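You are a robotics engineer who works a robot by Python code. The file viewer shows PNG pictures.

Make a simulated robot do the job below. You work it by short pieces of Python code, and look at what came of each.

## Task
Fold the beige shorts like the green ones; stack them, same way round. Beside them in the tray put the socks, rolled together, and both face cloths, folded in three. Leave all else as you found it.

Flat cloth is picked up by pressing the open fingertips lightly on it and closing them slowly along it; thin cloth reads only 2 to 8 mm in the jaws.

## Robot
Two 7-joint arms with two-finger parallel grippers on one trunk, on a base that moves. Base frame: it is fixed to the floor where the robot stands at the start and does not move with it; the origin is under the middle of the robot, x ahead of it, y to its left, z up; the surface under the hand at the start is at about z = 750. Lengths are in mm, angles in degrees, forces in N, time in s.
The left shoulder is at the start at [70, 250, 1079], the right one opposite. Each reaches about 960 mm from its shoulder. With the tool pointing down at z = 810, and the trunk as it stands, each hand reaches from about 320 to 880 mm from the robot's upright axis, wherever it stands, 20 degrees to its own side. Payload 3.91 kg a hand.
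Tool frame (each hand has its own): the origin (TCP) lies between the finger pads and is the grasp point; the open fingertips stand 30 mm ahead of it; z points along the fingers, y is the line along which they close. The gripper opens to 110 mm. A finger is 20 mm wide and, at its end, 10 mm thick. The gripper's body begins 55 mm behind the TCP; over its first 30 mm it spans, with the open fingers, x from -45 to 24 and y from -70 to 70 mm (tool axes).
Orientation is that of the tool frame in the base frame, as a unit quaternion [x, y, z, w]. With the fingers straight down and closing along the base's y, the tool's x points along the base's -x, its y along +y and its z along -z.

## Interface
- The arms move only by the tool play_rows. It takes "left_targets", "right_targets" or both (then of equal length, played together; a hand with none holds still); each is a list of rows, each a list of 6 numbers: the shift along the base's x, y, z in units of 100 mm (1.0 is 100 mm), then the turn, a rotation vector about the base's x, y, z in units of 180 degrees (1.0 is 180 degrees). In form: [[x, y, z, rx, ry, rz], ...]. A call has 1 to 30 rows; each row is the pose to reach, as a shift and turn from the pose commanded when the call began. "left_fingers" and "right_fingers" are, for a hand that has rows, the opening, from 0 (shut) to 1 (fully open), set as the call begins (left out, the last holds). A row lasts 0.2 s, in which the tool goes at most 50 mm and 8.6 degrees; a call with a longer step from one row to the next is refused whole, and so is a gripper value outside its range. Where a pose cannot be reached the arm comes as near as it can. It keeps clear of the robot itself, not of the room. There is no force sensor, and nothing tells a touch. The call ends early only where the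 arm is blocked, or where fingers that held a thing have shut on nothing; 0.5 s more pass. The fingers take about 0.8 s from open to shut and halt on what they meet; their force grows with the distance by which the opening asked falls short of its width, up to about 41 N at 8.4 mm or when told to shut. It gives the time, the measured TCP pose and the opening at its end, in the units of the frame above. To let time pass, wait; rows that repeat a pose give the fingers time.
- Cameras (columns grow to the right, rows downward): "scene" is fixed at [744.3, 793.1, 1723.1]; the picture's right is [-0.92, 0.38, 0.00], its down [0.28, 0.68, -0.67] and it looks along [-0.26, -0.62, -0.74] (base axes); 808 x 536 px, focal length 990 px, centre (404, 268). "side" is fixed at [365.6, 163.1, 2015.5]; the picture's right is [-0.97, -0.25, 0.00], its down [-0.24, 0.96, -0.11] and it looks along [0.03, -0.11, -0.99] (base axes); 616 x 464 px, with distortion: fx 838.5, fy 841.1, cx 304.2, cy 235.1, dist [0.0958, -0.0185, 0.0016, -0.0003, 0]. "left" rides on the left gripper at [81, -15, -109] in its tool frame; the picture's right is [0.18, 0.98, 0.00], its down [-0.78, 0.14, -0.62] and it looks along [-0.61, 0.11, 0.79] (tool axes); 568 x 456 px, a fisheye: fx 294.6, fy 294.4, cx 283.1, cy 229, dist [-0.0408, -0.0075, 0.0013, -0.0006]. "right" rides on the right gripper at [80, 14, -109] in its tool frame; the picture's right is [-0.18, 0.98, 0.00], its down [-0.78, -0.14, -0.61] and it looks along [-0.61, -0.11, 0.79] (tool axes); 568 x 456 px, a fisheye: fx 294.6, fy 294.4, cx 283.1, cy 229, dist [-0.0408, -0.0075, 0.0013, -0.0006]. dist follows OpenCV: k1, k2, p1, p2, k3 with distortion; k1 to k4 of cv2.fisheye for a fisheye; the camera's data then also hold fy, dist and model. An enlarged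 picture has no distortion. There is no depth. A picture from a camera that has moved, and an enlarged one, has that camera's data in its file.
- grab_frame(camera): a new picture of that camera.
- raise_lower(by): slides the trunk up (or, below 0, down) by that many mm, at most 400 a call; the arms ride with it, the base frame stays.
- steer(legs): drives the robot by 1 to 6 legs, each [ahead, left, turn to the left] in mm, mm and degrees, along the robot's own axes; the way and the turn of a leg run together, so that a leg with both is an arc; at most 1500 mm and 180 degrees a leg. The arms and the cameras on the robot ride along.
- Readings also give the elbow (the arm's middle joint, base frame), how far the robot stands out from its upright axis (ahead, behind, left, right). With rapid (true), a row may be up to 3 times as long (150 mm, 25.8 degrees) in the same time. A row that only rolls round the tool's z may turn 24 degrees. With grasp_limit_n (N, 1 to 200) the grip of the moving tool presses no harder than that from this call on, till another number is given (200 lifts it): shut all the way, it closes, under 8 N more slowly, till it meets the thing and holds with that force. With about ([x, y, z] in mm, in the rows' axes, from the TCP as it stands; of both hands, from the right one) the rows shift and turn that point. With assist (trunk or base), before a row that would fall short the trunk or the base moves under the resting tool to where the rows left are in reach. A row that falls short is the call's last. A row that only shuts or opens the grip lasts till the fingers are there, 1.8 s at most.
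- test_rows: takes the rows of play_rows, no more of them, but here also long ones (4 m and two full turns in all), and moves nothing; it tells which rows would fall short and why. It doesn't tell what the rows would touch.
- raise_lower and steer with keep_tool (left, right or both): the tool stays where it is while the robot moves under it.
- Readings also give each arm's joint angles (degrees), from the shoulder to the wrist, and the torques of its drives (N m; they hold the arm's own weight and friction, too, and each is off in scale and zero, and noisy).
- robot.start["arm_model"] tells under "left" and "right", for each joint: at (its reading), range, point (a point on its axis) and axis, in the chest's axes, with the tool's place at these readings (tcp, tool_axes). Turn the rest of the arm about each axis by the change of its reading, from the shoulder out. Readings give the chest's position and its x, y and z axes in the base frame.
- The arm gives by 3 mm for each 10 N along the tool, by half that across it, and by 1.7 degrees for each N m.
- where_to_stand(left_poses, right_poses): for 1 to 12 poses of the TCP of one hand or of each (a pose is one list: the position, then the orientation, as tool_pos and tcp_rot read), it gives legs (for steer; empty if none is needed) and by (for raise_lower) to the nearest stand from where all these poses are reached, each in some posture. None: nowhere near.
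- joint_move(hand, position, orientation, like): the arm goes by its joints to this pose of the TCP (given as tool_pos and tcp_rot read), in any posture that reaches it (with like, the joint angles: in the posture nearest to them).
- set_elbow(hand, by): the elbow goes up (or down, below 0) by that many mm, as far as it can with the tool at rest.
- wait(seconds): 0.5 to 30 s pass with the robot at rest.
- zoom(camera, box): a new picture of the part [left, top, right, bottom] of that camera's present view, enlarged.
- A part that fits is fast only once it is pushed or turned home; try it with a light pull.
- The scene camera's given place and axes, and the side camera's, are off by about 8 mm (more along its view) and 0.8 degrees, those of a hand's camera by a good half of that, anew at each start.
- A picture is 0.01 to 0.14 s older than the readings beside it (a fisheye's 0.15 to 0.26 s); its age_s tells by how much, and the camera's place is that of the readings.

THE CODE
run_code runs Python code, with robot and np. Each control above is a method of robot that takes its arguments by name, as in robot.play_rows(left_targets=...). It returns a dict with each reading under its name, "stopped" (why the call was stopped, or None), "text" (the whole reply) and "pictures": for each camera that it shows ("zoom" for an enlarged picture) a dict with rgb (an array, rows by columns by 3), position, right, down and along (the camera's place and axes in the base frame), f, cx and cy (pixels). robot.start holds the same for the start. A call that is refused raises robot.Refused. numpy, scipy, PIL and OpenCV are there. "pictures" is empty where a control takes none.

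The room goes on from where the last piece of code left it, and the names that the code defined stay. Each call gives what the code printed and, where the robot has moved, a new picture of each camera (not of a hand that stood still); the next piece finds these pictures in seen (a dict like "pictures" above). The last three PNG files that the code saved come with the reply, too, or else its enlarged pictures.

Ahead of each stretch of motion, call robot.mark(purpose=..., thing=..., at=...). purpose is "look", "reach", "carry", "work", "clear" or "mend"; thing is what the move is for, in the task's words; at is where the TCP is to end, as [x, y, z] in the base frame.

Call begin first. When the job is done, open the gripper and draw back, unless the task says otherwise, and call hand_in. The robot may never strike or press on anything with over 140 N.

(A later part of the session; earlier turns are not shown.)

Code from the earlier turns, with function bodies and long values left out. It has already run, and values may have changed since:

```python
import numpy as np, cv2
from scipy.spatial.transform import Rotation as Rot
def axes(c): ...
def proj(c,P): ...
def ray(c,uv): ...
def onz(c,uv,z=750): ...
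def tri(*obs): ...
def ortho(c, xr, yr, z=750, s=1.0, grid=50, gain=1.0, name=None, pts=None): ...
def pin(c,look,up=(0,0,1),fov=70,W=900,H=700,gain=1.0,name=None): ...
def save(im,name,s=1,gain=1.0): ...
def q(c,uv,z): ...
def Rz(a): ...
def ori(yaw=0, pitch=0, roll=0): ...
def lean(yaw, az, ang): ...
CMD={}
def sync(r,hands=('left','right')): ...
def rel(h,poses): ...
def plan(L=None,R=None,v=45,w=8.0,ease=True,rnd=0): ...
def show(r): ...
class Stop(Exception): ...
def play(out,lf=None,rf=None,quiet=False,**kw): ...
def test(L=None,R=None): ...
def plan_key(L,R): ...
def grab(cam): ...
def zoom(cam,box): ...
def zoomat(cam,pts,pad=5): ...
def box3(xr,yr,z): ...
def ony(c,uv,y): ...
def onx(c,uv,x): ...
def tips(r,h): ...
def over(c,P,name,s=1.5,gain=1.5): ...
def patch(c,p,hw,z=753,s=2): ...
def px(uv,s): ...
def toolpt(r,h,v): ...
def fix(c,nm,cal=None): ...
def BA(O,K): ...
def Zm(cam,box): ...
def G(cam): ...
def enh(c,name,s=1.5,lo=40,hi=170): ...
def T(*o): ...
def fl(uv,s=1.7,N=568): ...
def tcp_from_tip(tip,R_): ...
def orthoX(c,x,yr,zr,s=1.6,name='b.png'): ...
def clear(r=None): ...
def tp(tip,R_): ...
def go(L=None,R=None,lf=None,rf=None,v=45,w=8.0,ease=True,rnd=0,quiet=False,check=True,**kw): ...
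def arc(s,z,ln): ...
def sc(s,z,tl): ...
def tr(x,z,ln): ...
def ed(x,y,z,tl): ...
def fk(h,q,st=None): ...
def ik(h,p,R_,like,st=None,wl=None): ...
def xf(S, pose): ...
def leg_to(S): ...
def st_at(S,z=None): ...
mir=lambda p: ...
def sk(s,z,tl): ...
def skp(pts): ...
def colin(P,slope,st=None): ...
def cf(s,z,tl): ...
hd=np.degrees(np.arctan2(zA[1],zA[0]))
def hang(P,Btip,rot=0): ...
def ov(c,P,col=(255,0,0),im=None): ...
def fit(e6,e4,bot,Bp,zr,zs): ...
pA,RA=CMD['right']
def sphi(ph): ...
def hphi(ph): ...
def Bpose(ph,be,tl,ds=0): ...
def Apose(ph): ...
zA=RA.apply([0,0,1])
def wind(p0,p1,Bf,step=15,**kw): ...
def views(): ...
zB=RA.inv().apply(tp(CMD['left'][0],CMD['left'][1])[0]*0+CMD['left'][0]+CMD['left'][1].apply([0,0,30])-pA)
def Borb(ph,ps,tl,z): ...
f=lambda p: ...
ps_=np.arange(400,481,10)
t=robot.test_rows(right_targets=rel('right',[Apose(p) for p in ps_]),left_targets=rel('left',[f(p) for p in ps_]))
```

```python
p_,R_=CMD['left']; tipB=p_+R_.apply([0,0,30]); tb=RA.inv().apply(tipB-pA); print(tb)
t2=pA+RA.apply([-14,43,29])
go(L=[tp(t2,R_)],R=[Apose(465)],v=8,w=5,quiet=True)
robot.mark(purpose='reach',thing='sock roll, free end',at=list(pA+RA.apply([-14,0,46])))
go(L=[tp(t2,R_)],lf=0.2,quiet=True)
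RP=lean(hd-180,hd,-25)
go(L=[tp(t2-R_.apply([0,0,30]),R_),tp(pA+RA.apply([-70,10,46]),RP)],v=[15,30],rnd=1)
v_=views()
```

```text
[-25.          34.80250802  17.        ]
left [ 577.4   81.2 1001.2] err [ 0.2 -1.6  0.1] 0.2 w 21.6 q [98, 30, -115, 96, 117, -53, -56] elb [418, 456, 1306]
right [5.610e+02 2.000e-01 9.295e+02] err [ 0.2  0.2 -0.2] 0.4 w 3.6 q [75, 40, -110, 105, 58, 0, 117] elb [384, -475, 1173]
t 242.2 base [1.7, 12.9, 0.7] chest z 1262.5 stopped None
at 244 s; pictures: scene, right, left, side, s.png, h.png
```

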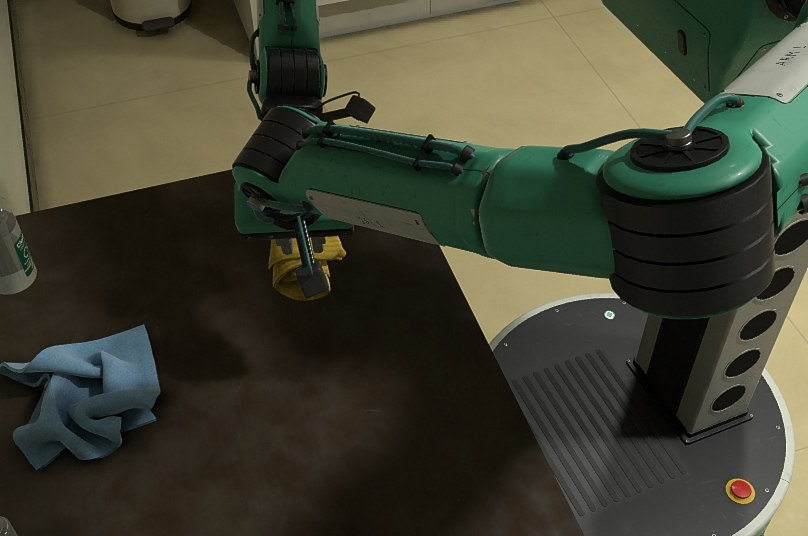

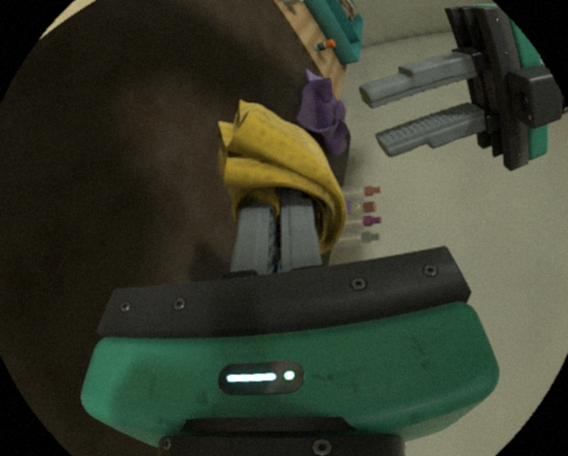

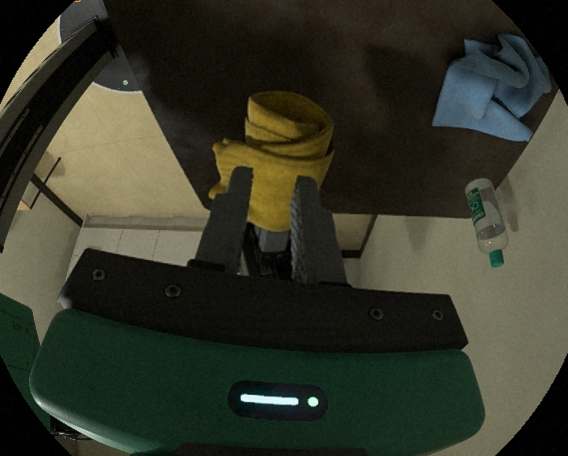

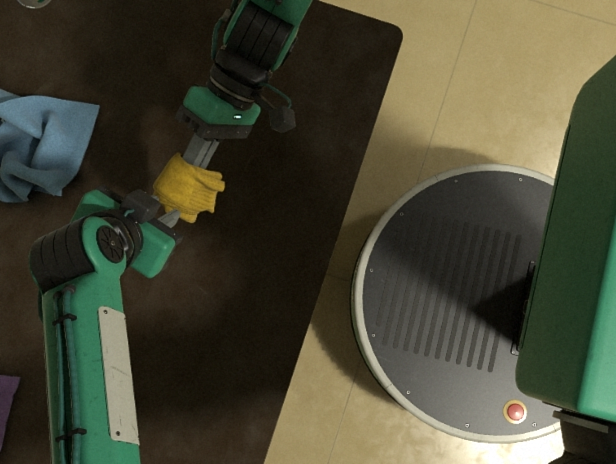

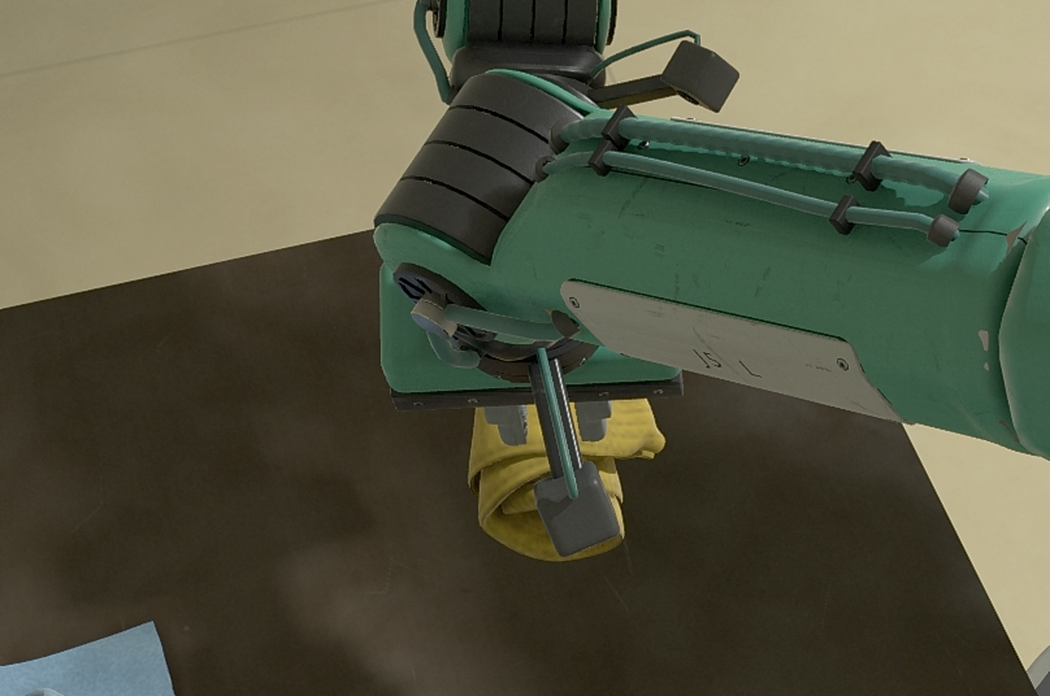

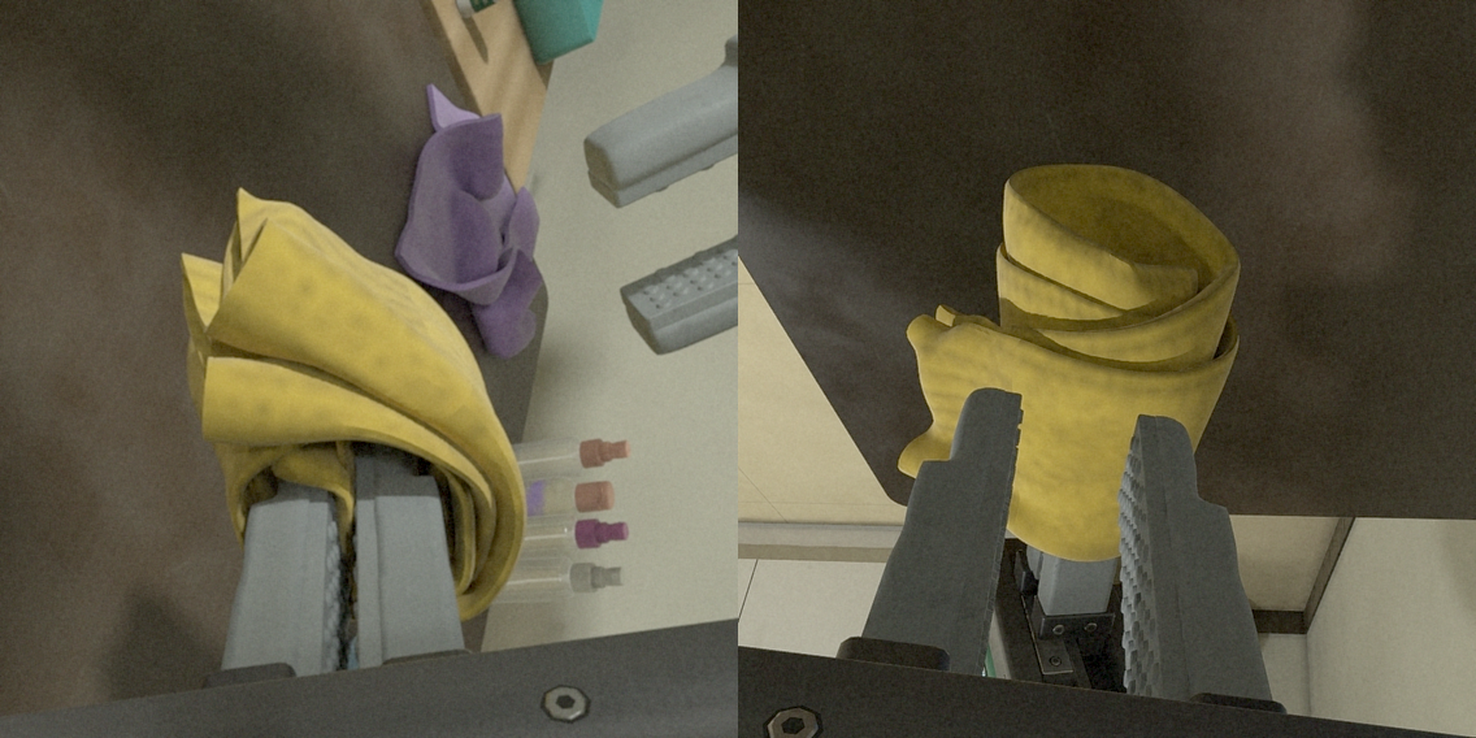

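```python
zd=fix(zoomat('side',[pA+RA.apply([a,b,c]) for a in(-40,40) for b in (-70,70) for c in (-50,100)]),'side')
def grid(c,x0,name,s=1.5):
    im=(255*(c['rgb']/255.)**(1/1.4)).astype(np.uint8).copy()
    for z_ in range(-20,81,20):
        q=proj(c,[pA+RA.apply([x0,y_,z_]) for y_ in (-60,60)]).astype(int); cv2.line(im,tuple(map(int,q[0])),tuple(map(int,q[1])),(255,0,0),1); cv2.putText(im,str(z_),tuple(map(int,q[1])),0,0.4,(255,255,255),1)
    for y_ in range(-60,61,20):
        q=proj(c,[pA+RA.apply([x0,y_,z_]) for z_ in (-20,80)]).astype(int); cv2.line(im,tuple(map(int,q[0])),tuple(map(int,q[1])),(0,0,255),1); cv2.putText(im,str(y_),tuple(map(int,q[0])),0,0.4,(0,255,255),1)
    save(im,name,s=s)
grid(zd,-10,'a.png'); grid(v_[2],-10,'b.png')
```

```text
at 246 s; pictures: a.png, b.png
```

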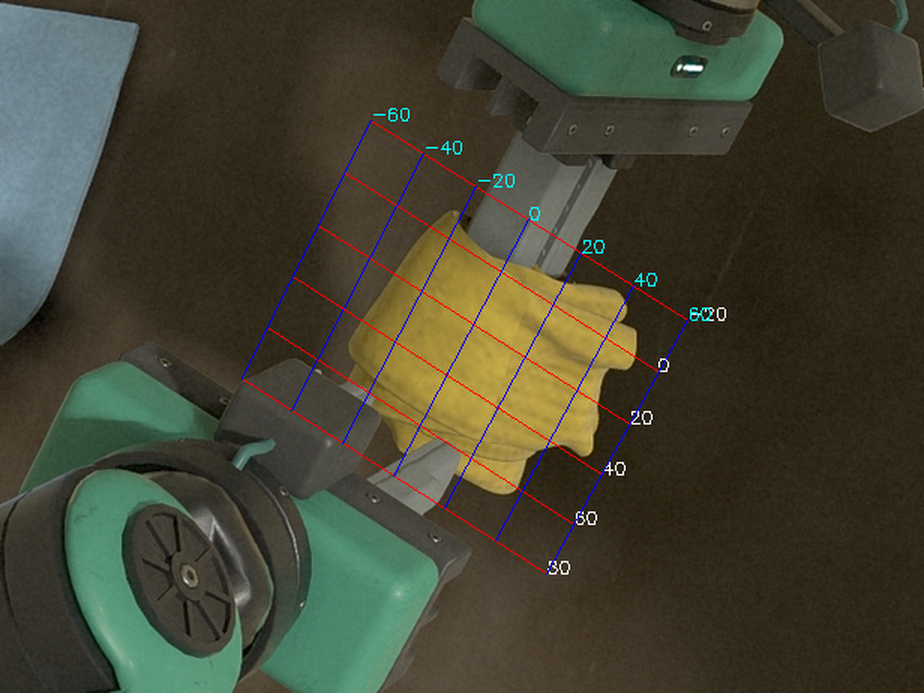

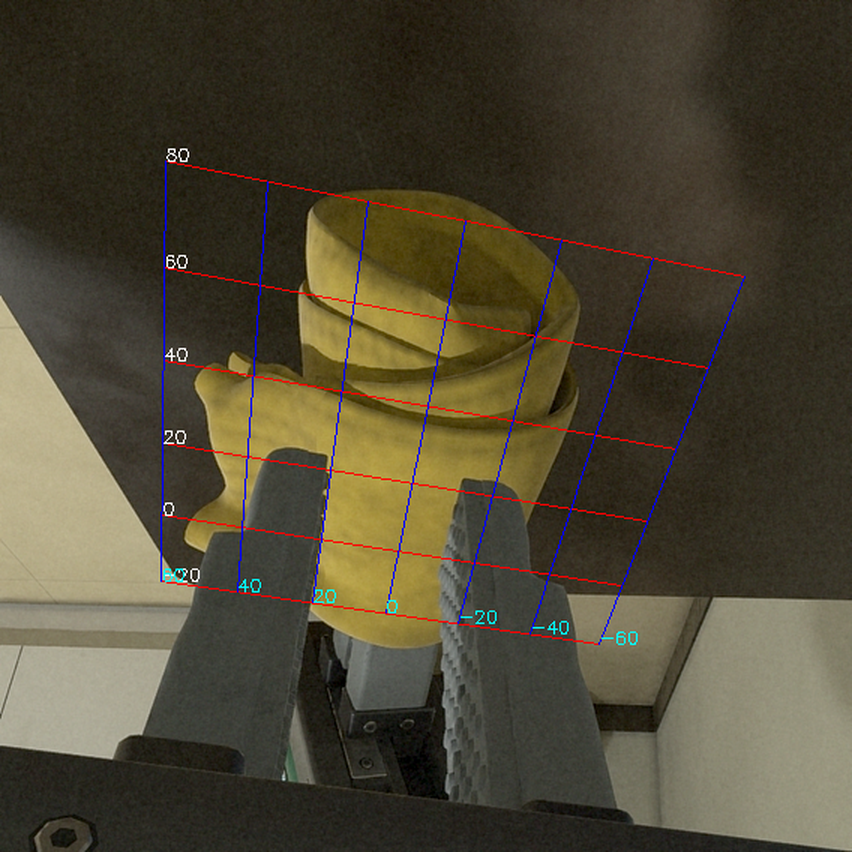

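```python
go(L=[tp(pA+RA.apply([-50,5,43]),RP),tp(pA+RA.apply([22,3,43]),RP)],lf=0.78,v=[8,18],quiet=True)
va=views(); save(np.hstack([va[1]['rgb'],va[2]['rgb']]),'h0.png',gain=1.5,s=1.2)
robot.mark(purpose='work',thing='sock roll: take it off the right fingers',at=list(CMD['left'][0]))
go(L=[tp(pA+RA.apply([22,0,43]),RP)],lf=0,grasp_limit_n=30)
v_=views()
```

```text
left [573.6  38.6 918.8] err [-0.2 -1.8 -0. ] 0.2 w 38.2 q [92, 23, -118, 90, 114, -46, -55] elb [443, 409, 1262]
right [ 5.616e+02 -3.000e-01  9.306e+02] err [ 0.8 -0.3  0.9] 0.3 w 3.6 q [75, 41, -110, 105, 58, 0, 117] elb [384, -476, 1172]
t 249.9 base [1.7, 12.9, 0.7] chest z 1260.9 stopped None
at 251 s; pictures: scene, right, left, side, h0.png, s.png, h.png
```

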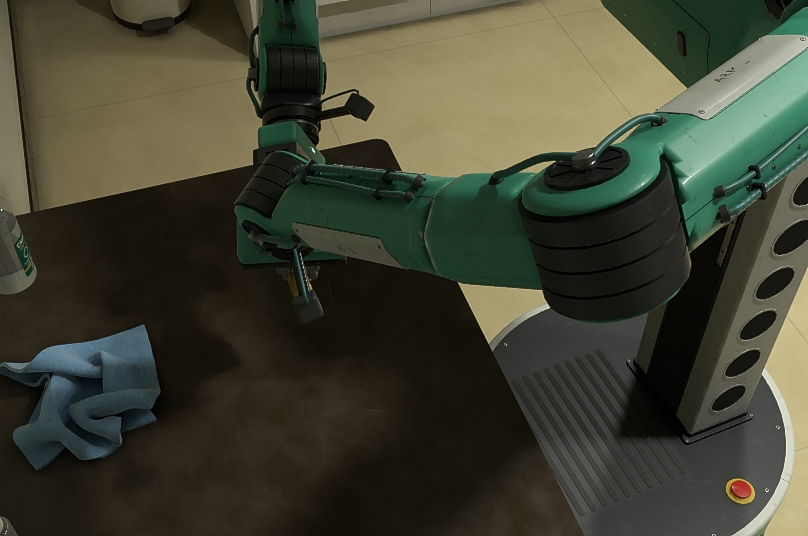

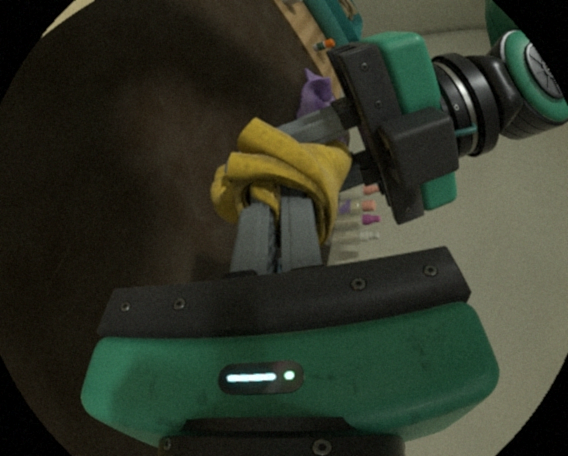

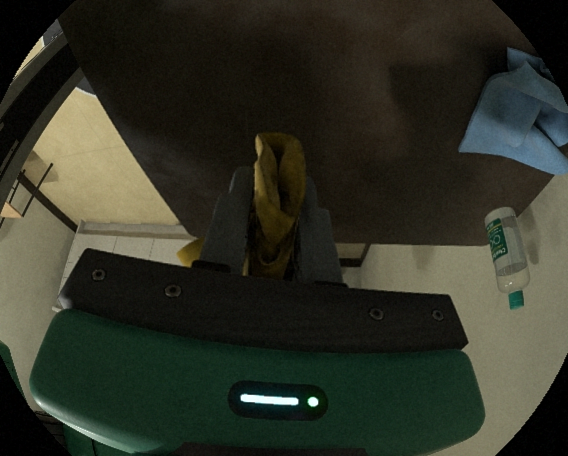

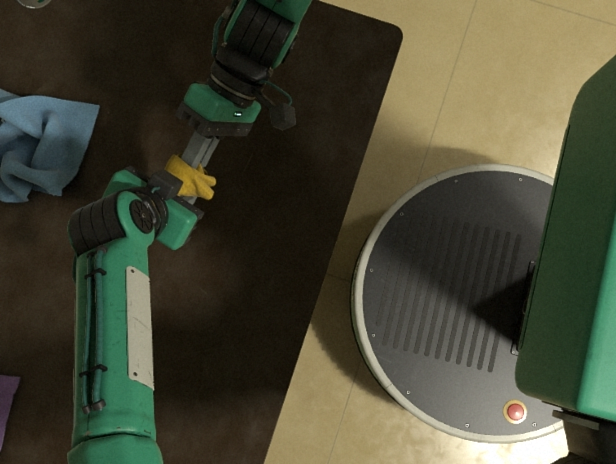

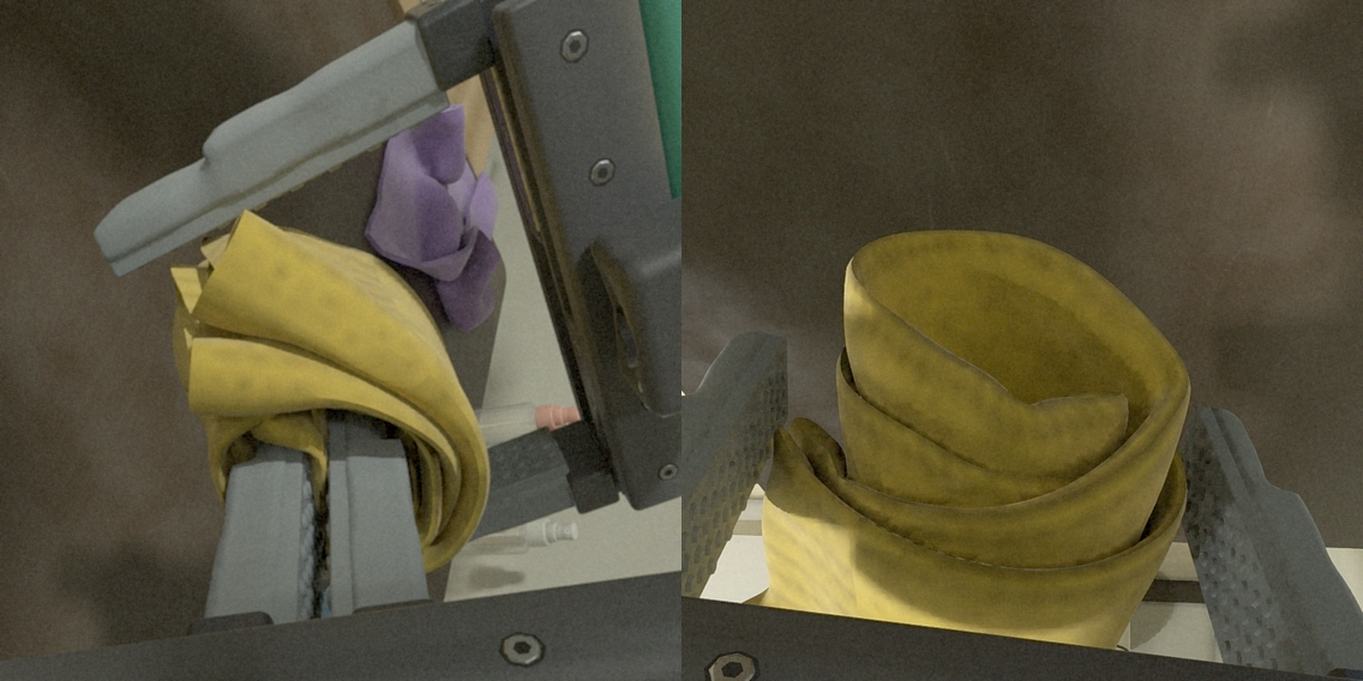

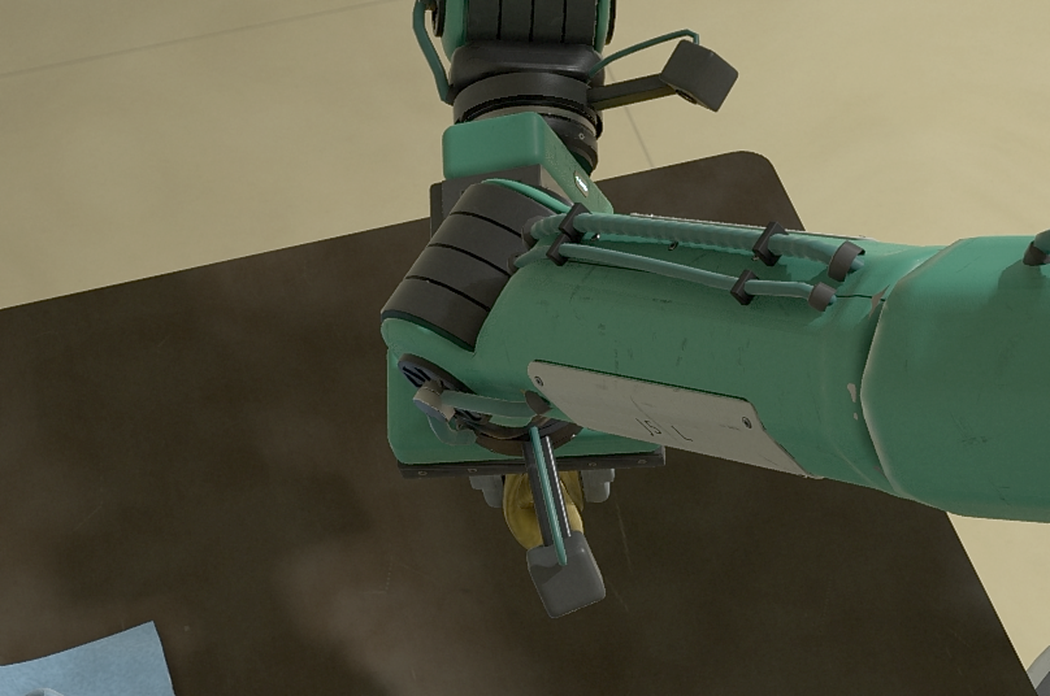

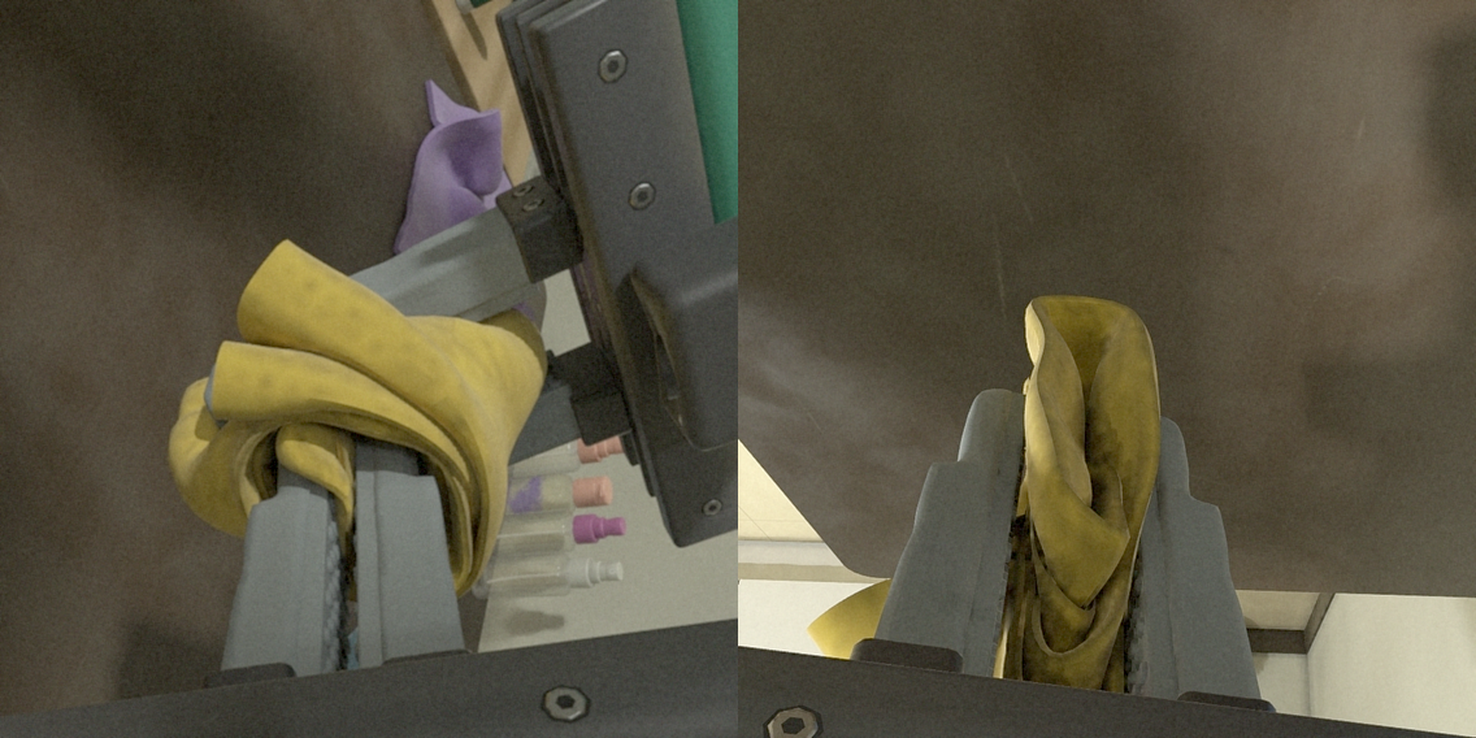

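```python
r=robot.grab_frame(camera='left'); print(r.keys()); print(r['text'][:400])
t=robot.test_rows(left_targets=[[0,0,0,0,0,0]]); print(t.keys())
c=fix(r['pictures']['left'],'left'); pL,RL_=CMD['left']
for w in (10,15,20,25): print(w,proj(c,[pL+RL_.apply([10,s*w/2,30]) for s in(-1,1)]).round().tolist())
save(c,'a.png',s=2,gain=1.5)
```

```text
dict_keys(['stopped', 'text', 'taken', 'pictures'])
taken
dict_keys(['stopped', 'text', 'every row is in reach', 'pictures'])
10 [[265.0, 171.0], [284.0, 174.0]]
15 [[260.0, 170.0], [289.0, 175.0]]
20 [[255.0, 170.0], [294.0, 176.0]]
25 [[250.0, 169.0], [299.0, 177.0]]
at 251 s; pictures: scene, side, a.png
```

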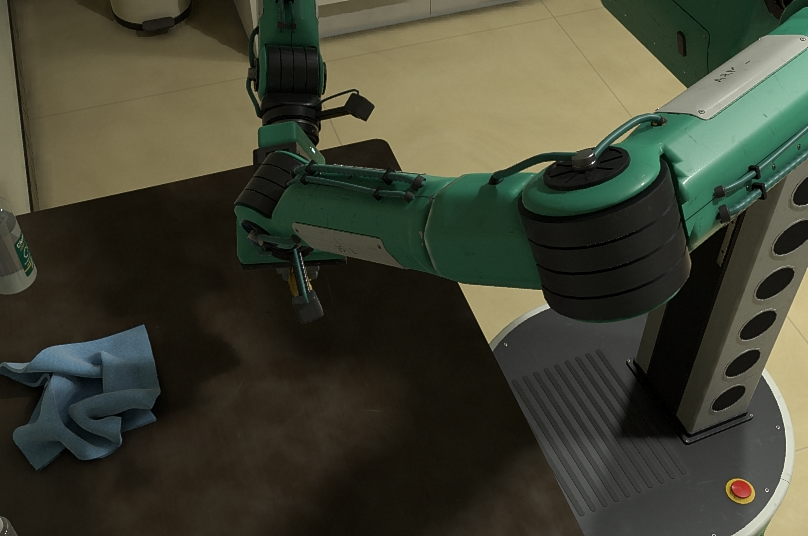

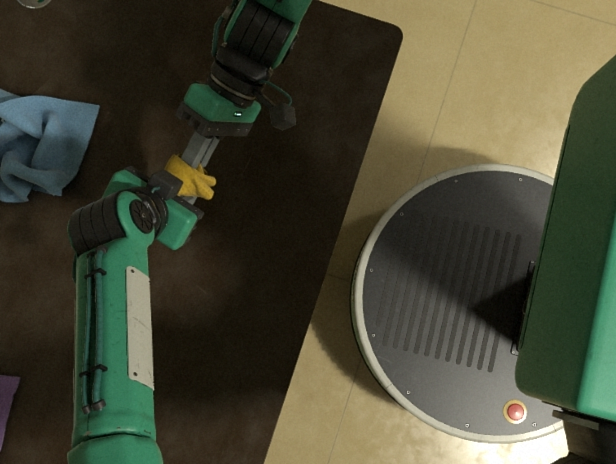

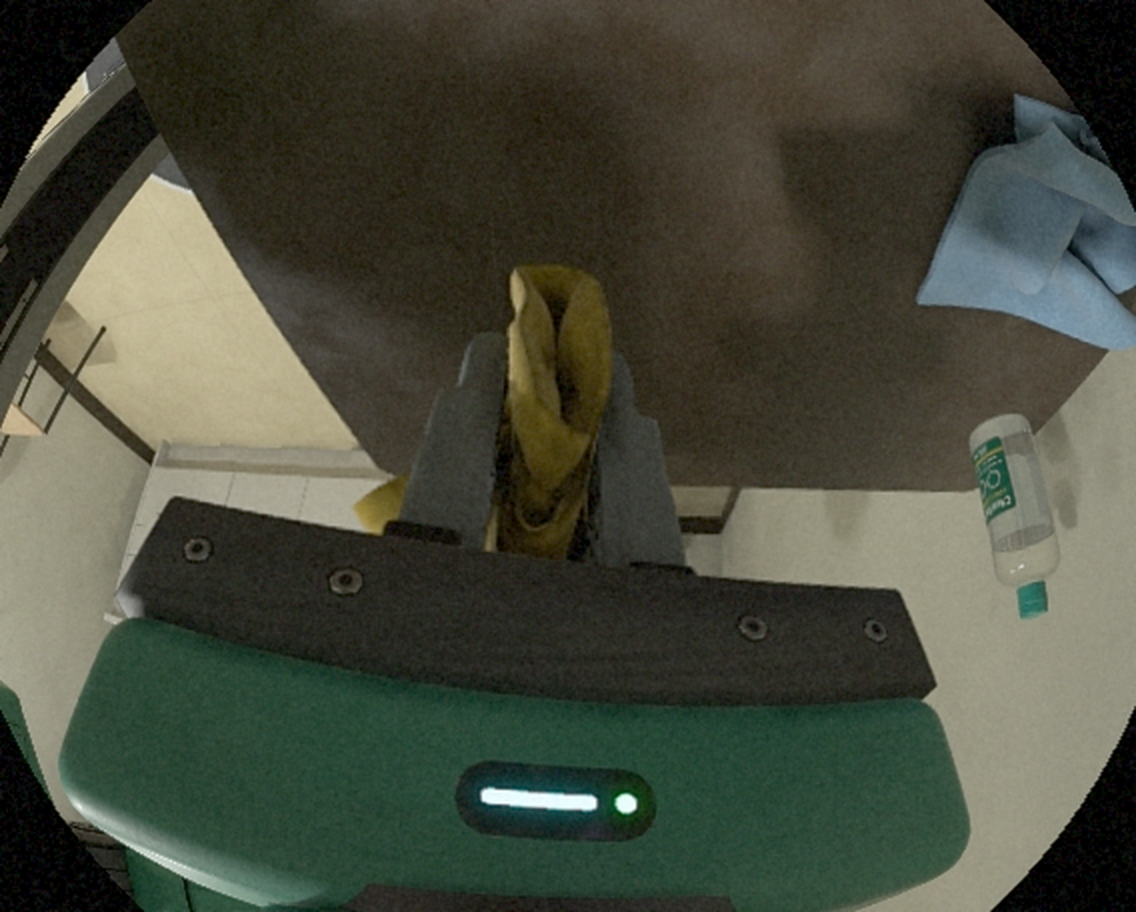

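```python
go(R=[CMD['right']],rf=0.112,quiet=True)
go(L=[tp(pA+RA.apply([22,0,55]),RP),tp(pA+RA.apply([22,0,75]),RP)],v=[4,7],ease=False)
va=views(); save(np.hstack([va[1]['rgb'],va[2]['rgb']]),'h0.png',gain=1.5,s=1.2)
```

```text
left [582.   66.5 905.3] err [-0.8 -1.5 -0.1] 0.2 w 13.7 q [90, 26, -117, 89, 114, -47, -59] elb [435, 428, 1249]
right [ 5.610e+02 -3.000e-01  9.301e+02] err [ 0.2 -0.3  0.4] 0.3 w 12.7 q [75, 41, -110, 105, 58, 0, 117] elb [383, -476, 1171]
t 254.4 base [1.7, 12.9, 0.7] chest z 1260.8 stopped None
at 256 s; pictures: scene, right, left, side, s.png, h.png, h0.png
```

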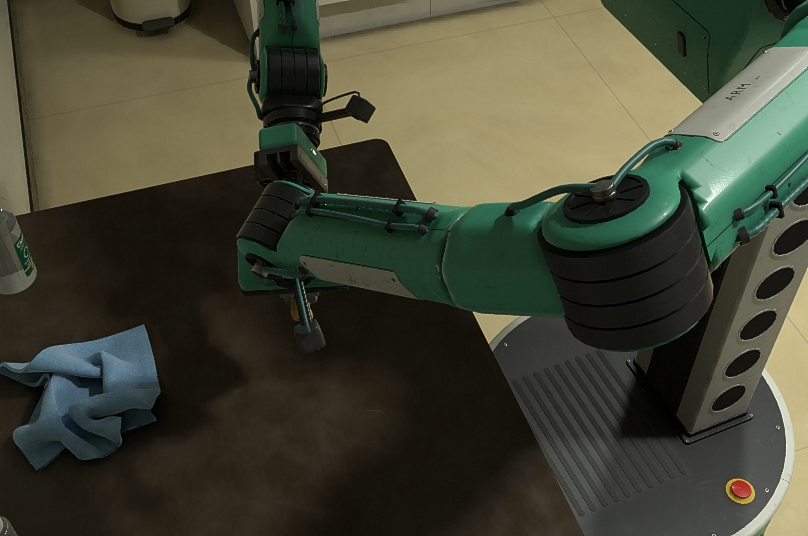

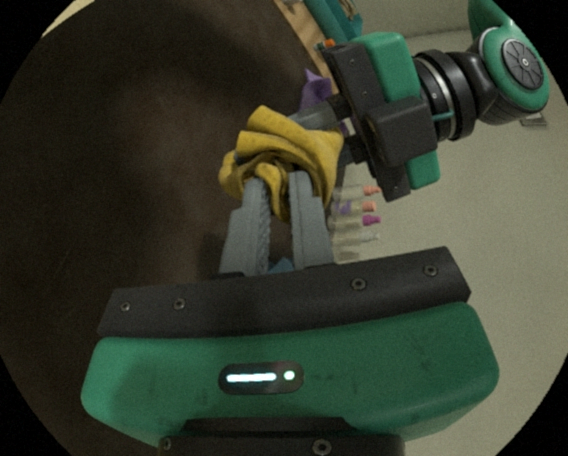

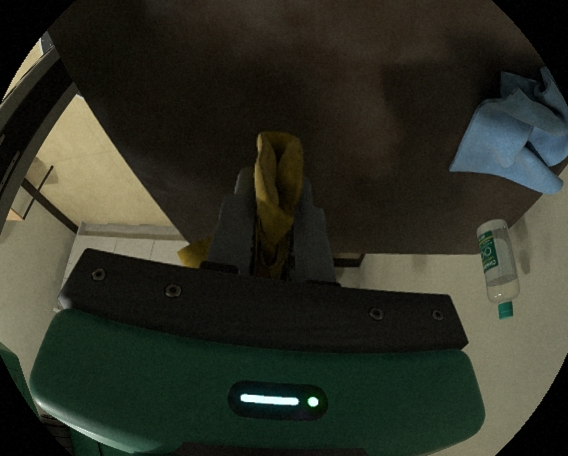

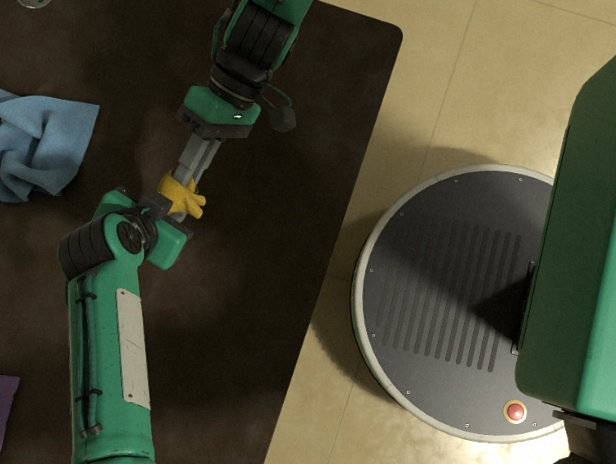

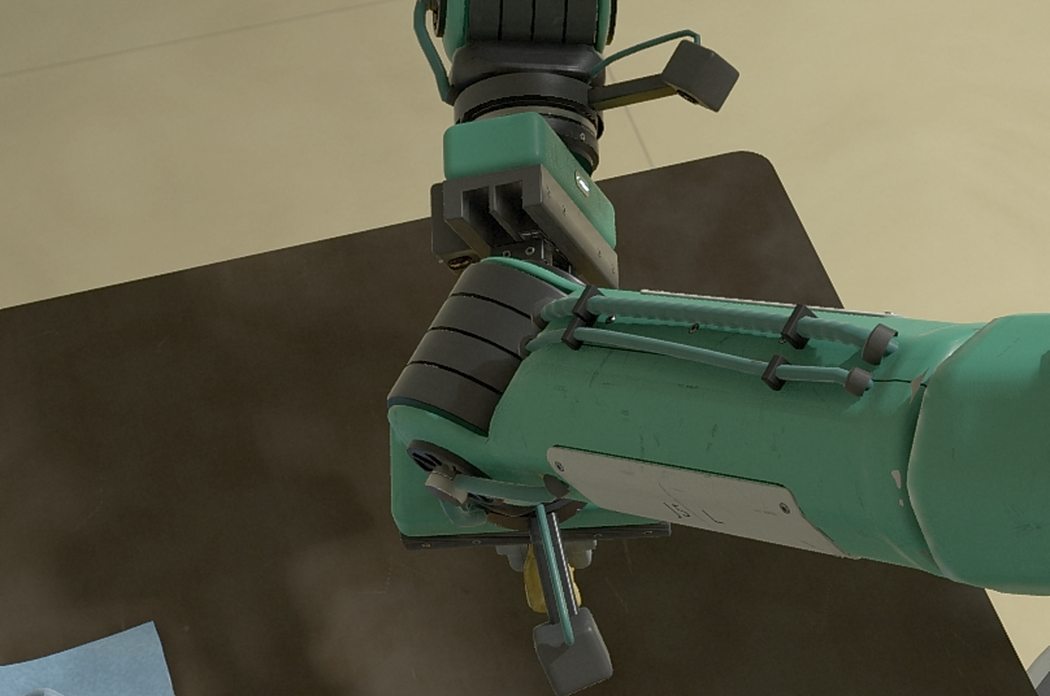

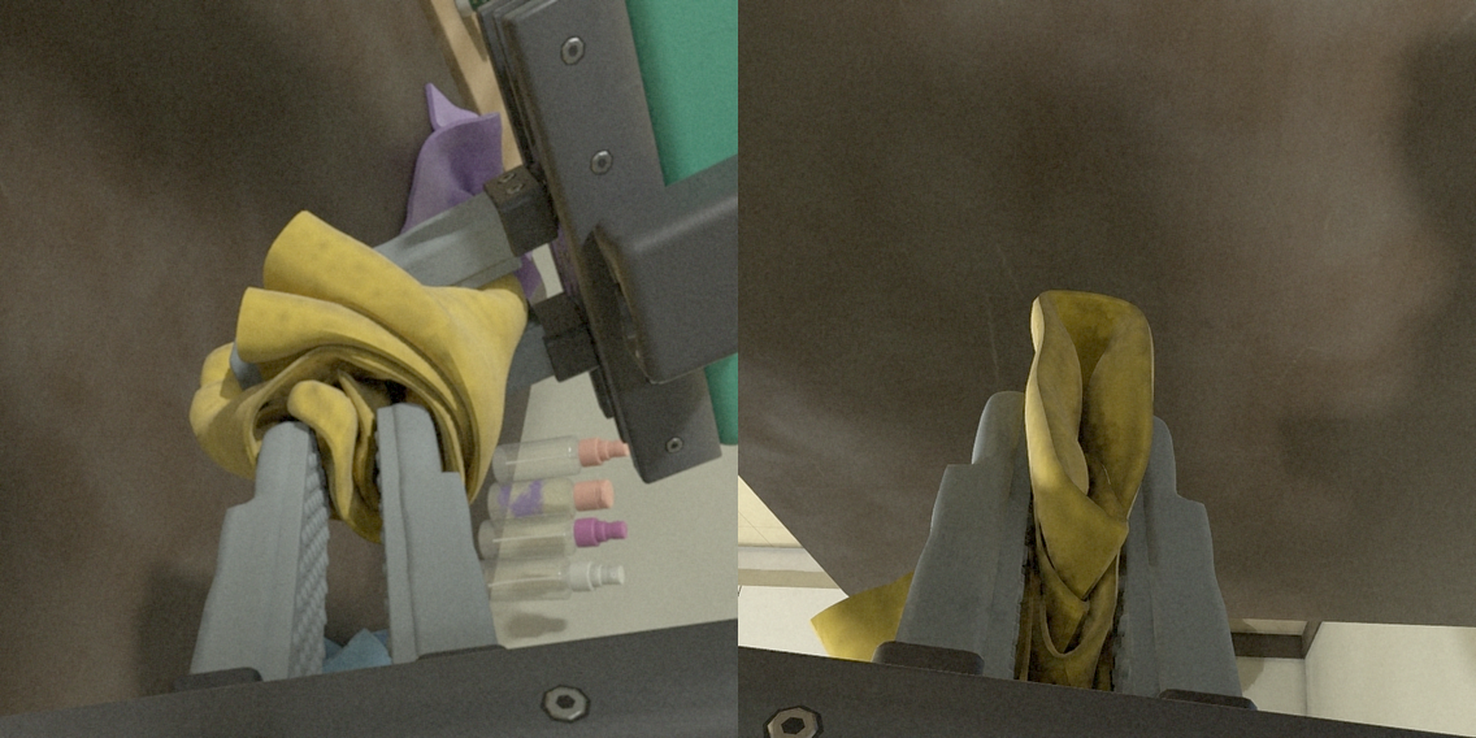

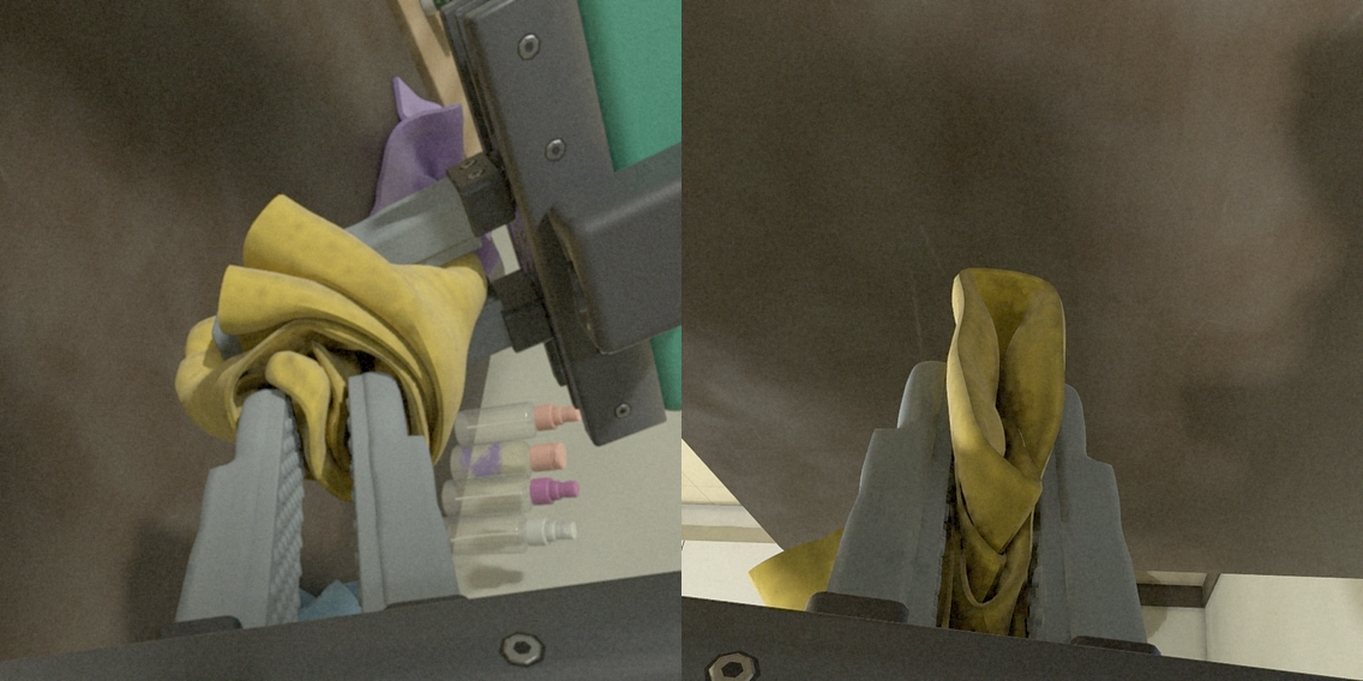

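```python
robot.mark(purpose='carry',thing='sock roll to the tray',at=[660,870,800])
go(L=[tp(pA+RA.apply([22,0,105]),RP),tp((585,200,900),lean(-85,72,-12)),tp((570,380,960),ori(-40))],v=[10,30,45],rnd=1)
zr=Zm('right',[220,40,420,240]); save(zr,'a.png',gain=1.5,s=1.3)
cc=fix(zoomat('scene',box3((730,950),(-110,130),760)),'scene'); save(cc,'b.png',gain=1.3,s=1.3)
ortho(cc,(720,960),(-120,130),z=755,s=3.5,gain=1.3,name='o.png')
```

```text
left [569.7 378.2 989.8] err [-0.3 -1.8 -0.2] 0.3 w 13.2 q [104, 57, -121, 102, 93, -70, 2] elb [293, 594, 1310]
right [5.609e+02 6.000e-01 9.300e+02] err [0.1 0.6 0.3] 0.3 w 12.7 q [75, 41, -110, 105, 58, 0, 116] elb [384, -476, 1172]
t 260.2 base [1.7, 12.9, 0.7] chest z 1261.6 stopped None
at 260 s; pictures: scene, left, side, a.png, b.png, o.png
```

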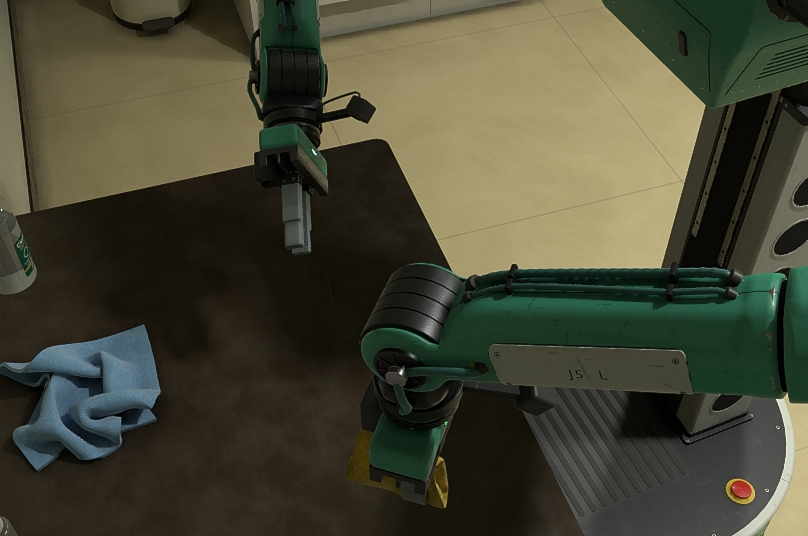

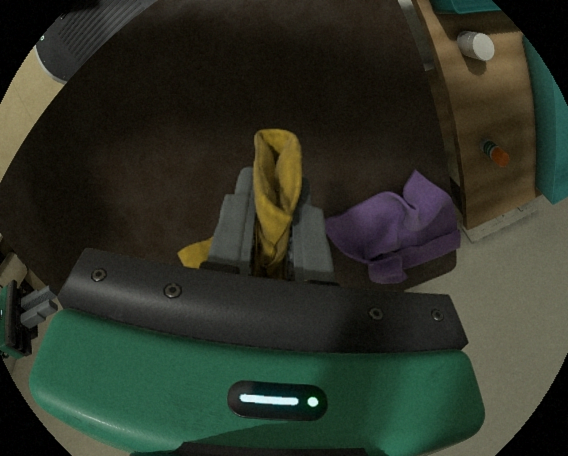

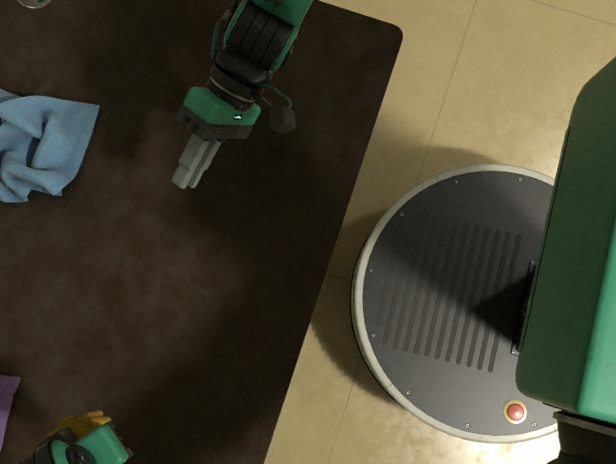

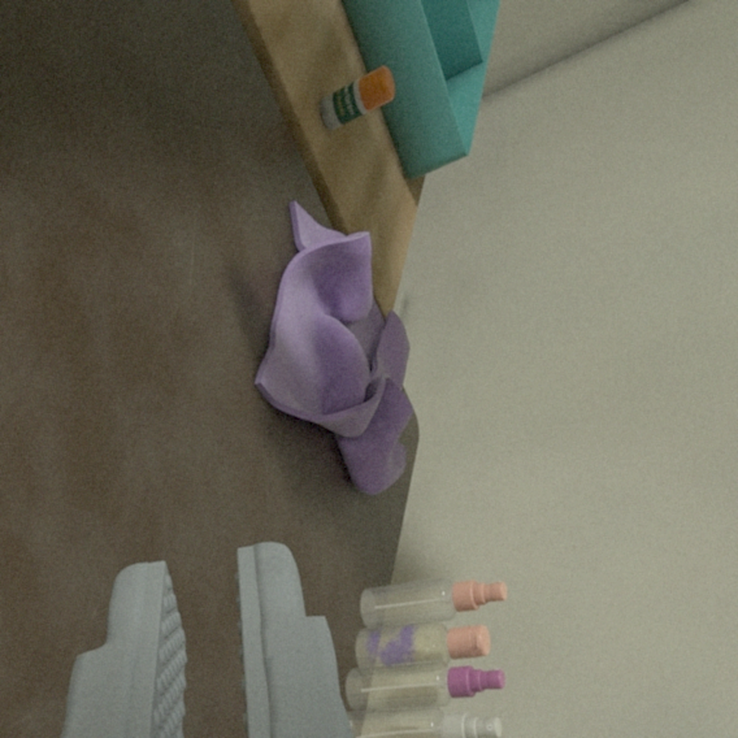

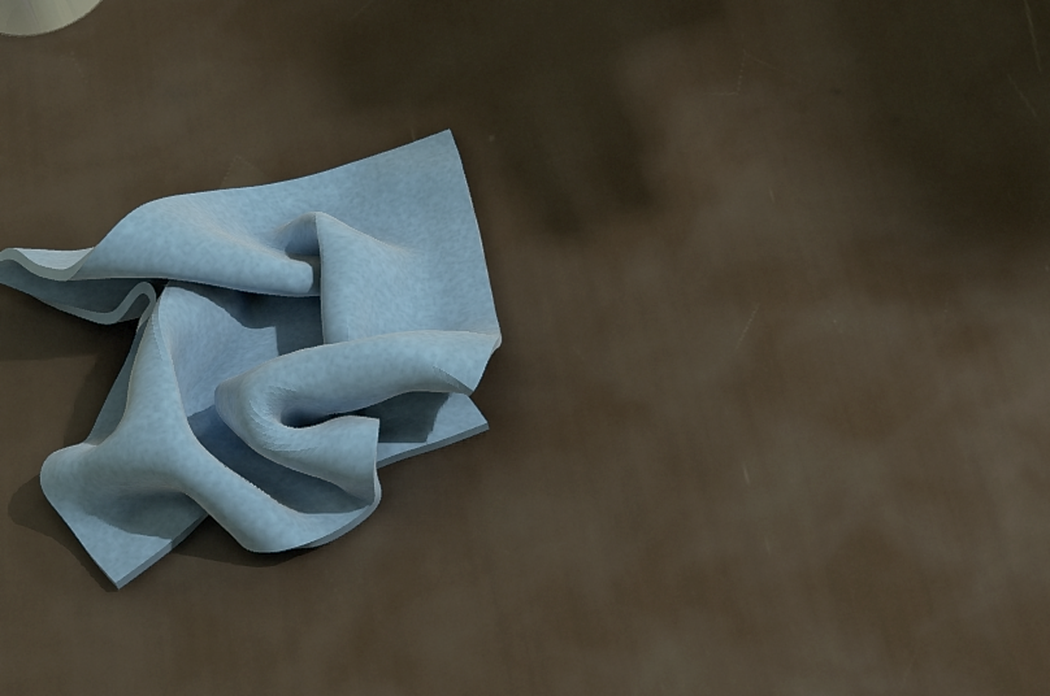

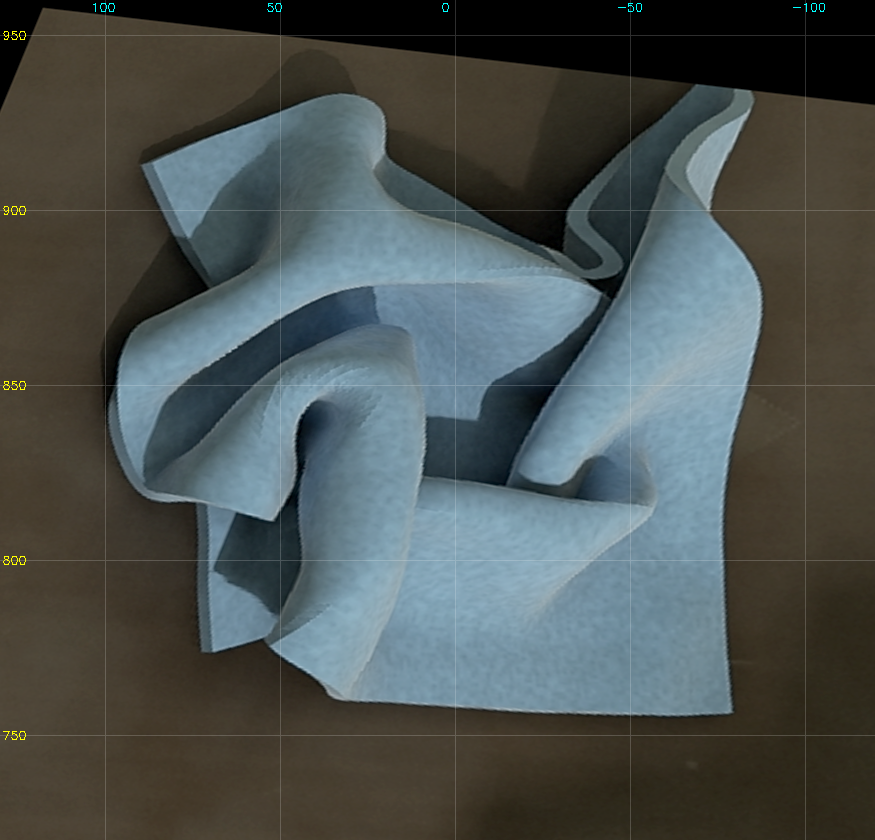

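```python
S2=(100,250,0)
p_,R_=xf(S2,((752,-70,930),ori(90)))
robot.mark(purpose='reach',thing='blue face cloth, near right corner',at=[762,-68,780])
r=robot.joint_move(hand='right',position=list(p_),orientation=list(R_.as_quat()),like=[90,35,-112,80,94,-69,-49]); sync(r,('right',)); show(r)
robot.mark(purpose='carry',thing='sock roll to the tray',at=[660,870,800])
r=robot.steer(legs=[leg_to(S2)]); sync(r); show(r); clear()
cl=G('left'); save(cl,'a.png',s=1.7,gain=1.4)
```

```text
left [569.6 377.7 989.9] err [-0.4 -2.3 -0.1] 0.3 w 13.2 q [105, 57, -121, 102, 94, -70, 2] elb [292, 594, 1308]
right [ 657.7 -298.7  929.6] err [0. 0. 0.] 0.0 w 12.7 q [95, 44, -119, 85, 96, -65, -52] elb [379, -497, 1276]
t 264.2 base [1.7, 12.9, 0.7] chest z 1258.8 stopped None
left [666.8 599.6 992.4] err [0. 0. 0.] 0.0 w 13.2 q [105, 57, -121, 103, 94, -70, 2] elb [393, 822, 1308]
right [748.  -77.9 930.1] err [0. 0. 0.] 0.0 w 12.7 q [95, 44, -119, 85, 96, -65, -52] elb [468, -271, 1276]
t 266.2 base [97.9, 242.8, 0.2] chest z 1258.6 stopped None
[('left', 'lid', 290, 'shelf', 166), ('right', 'lid', 689, 'shelf', 987)]
at 266 s; pictures: scene, right, left, side, a.png
```

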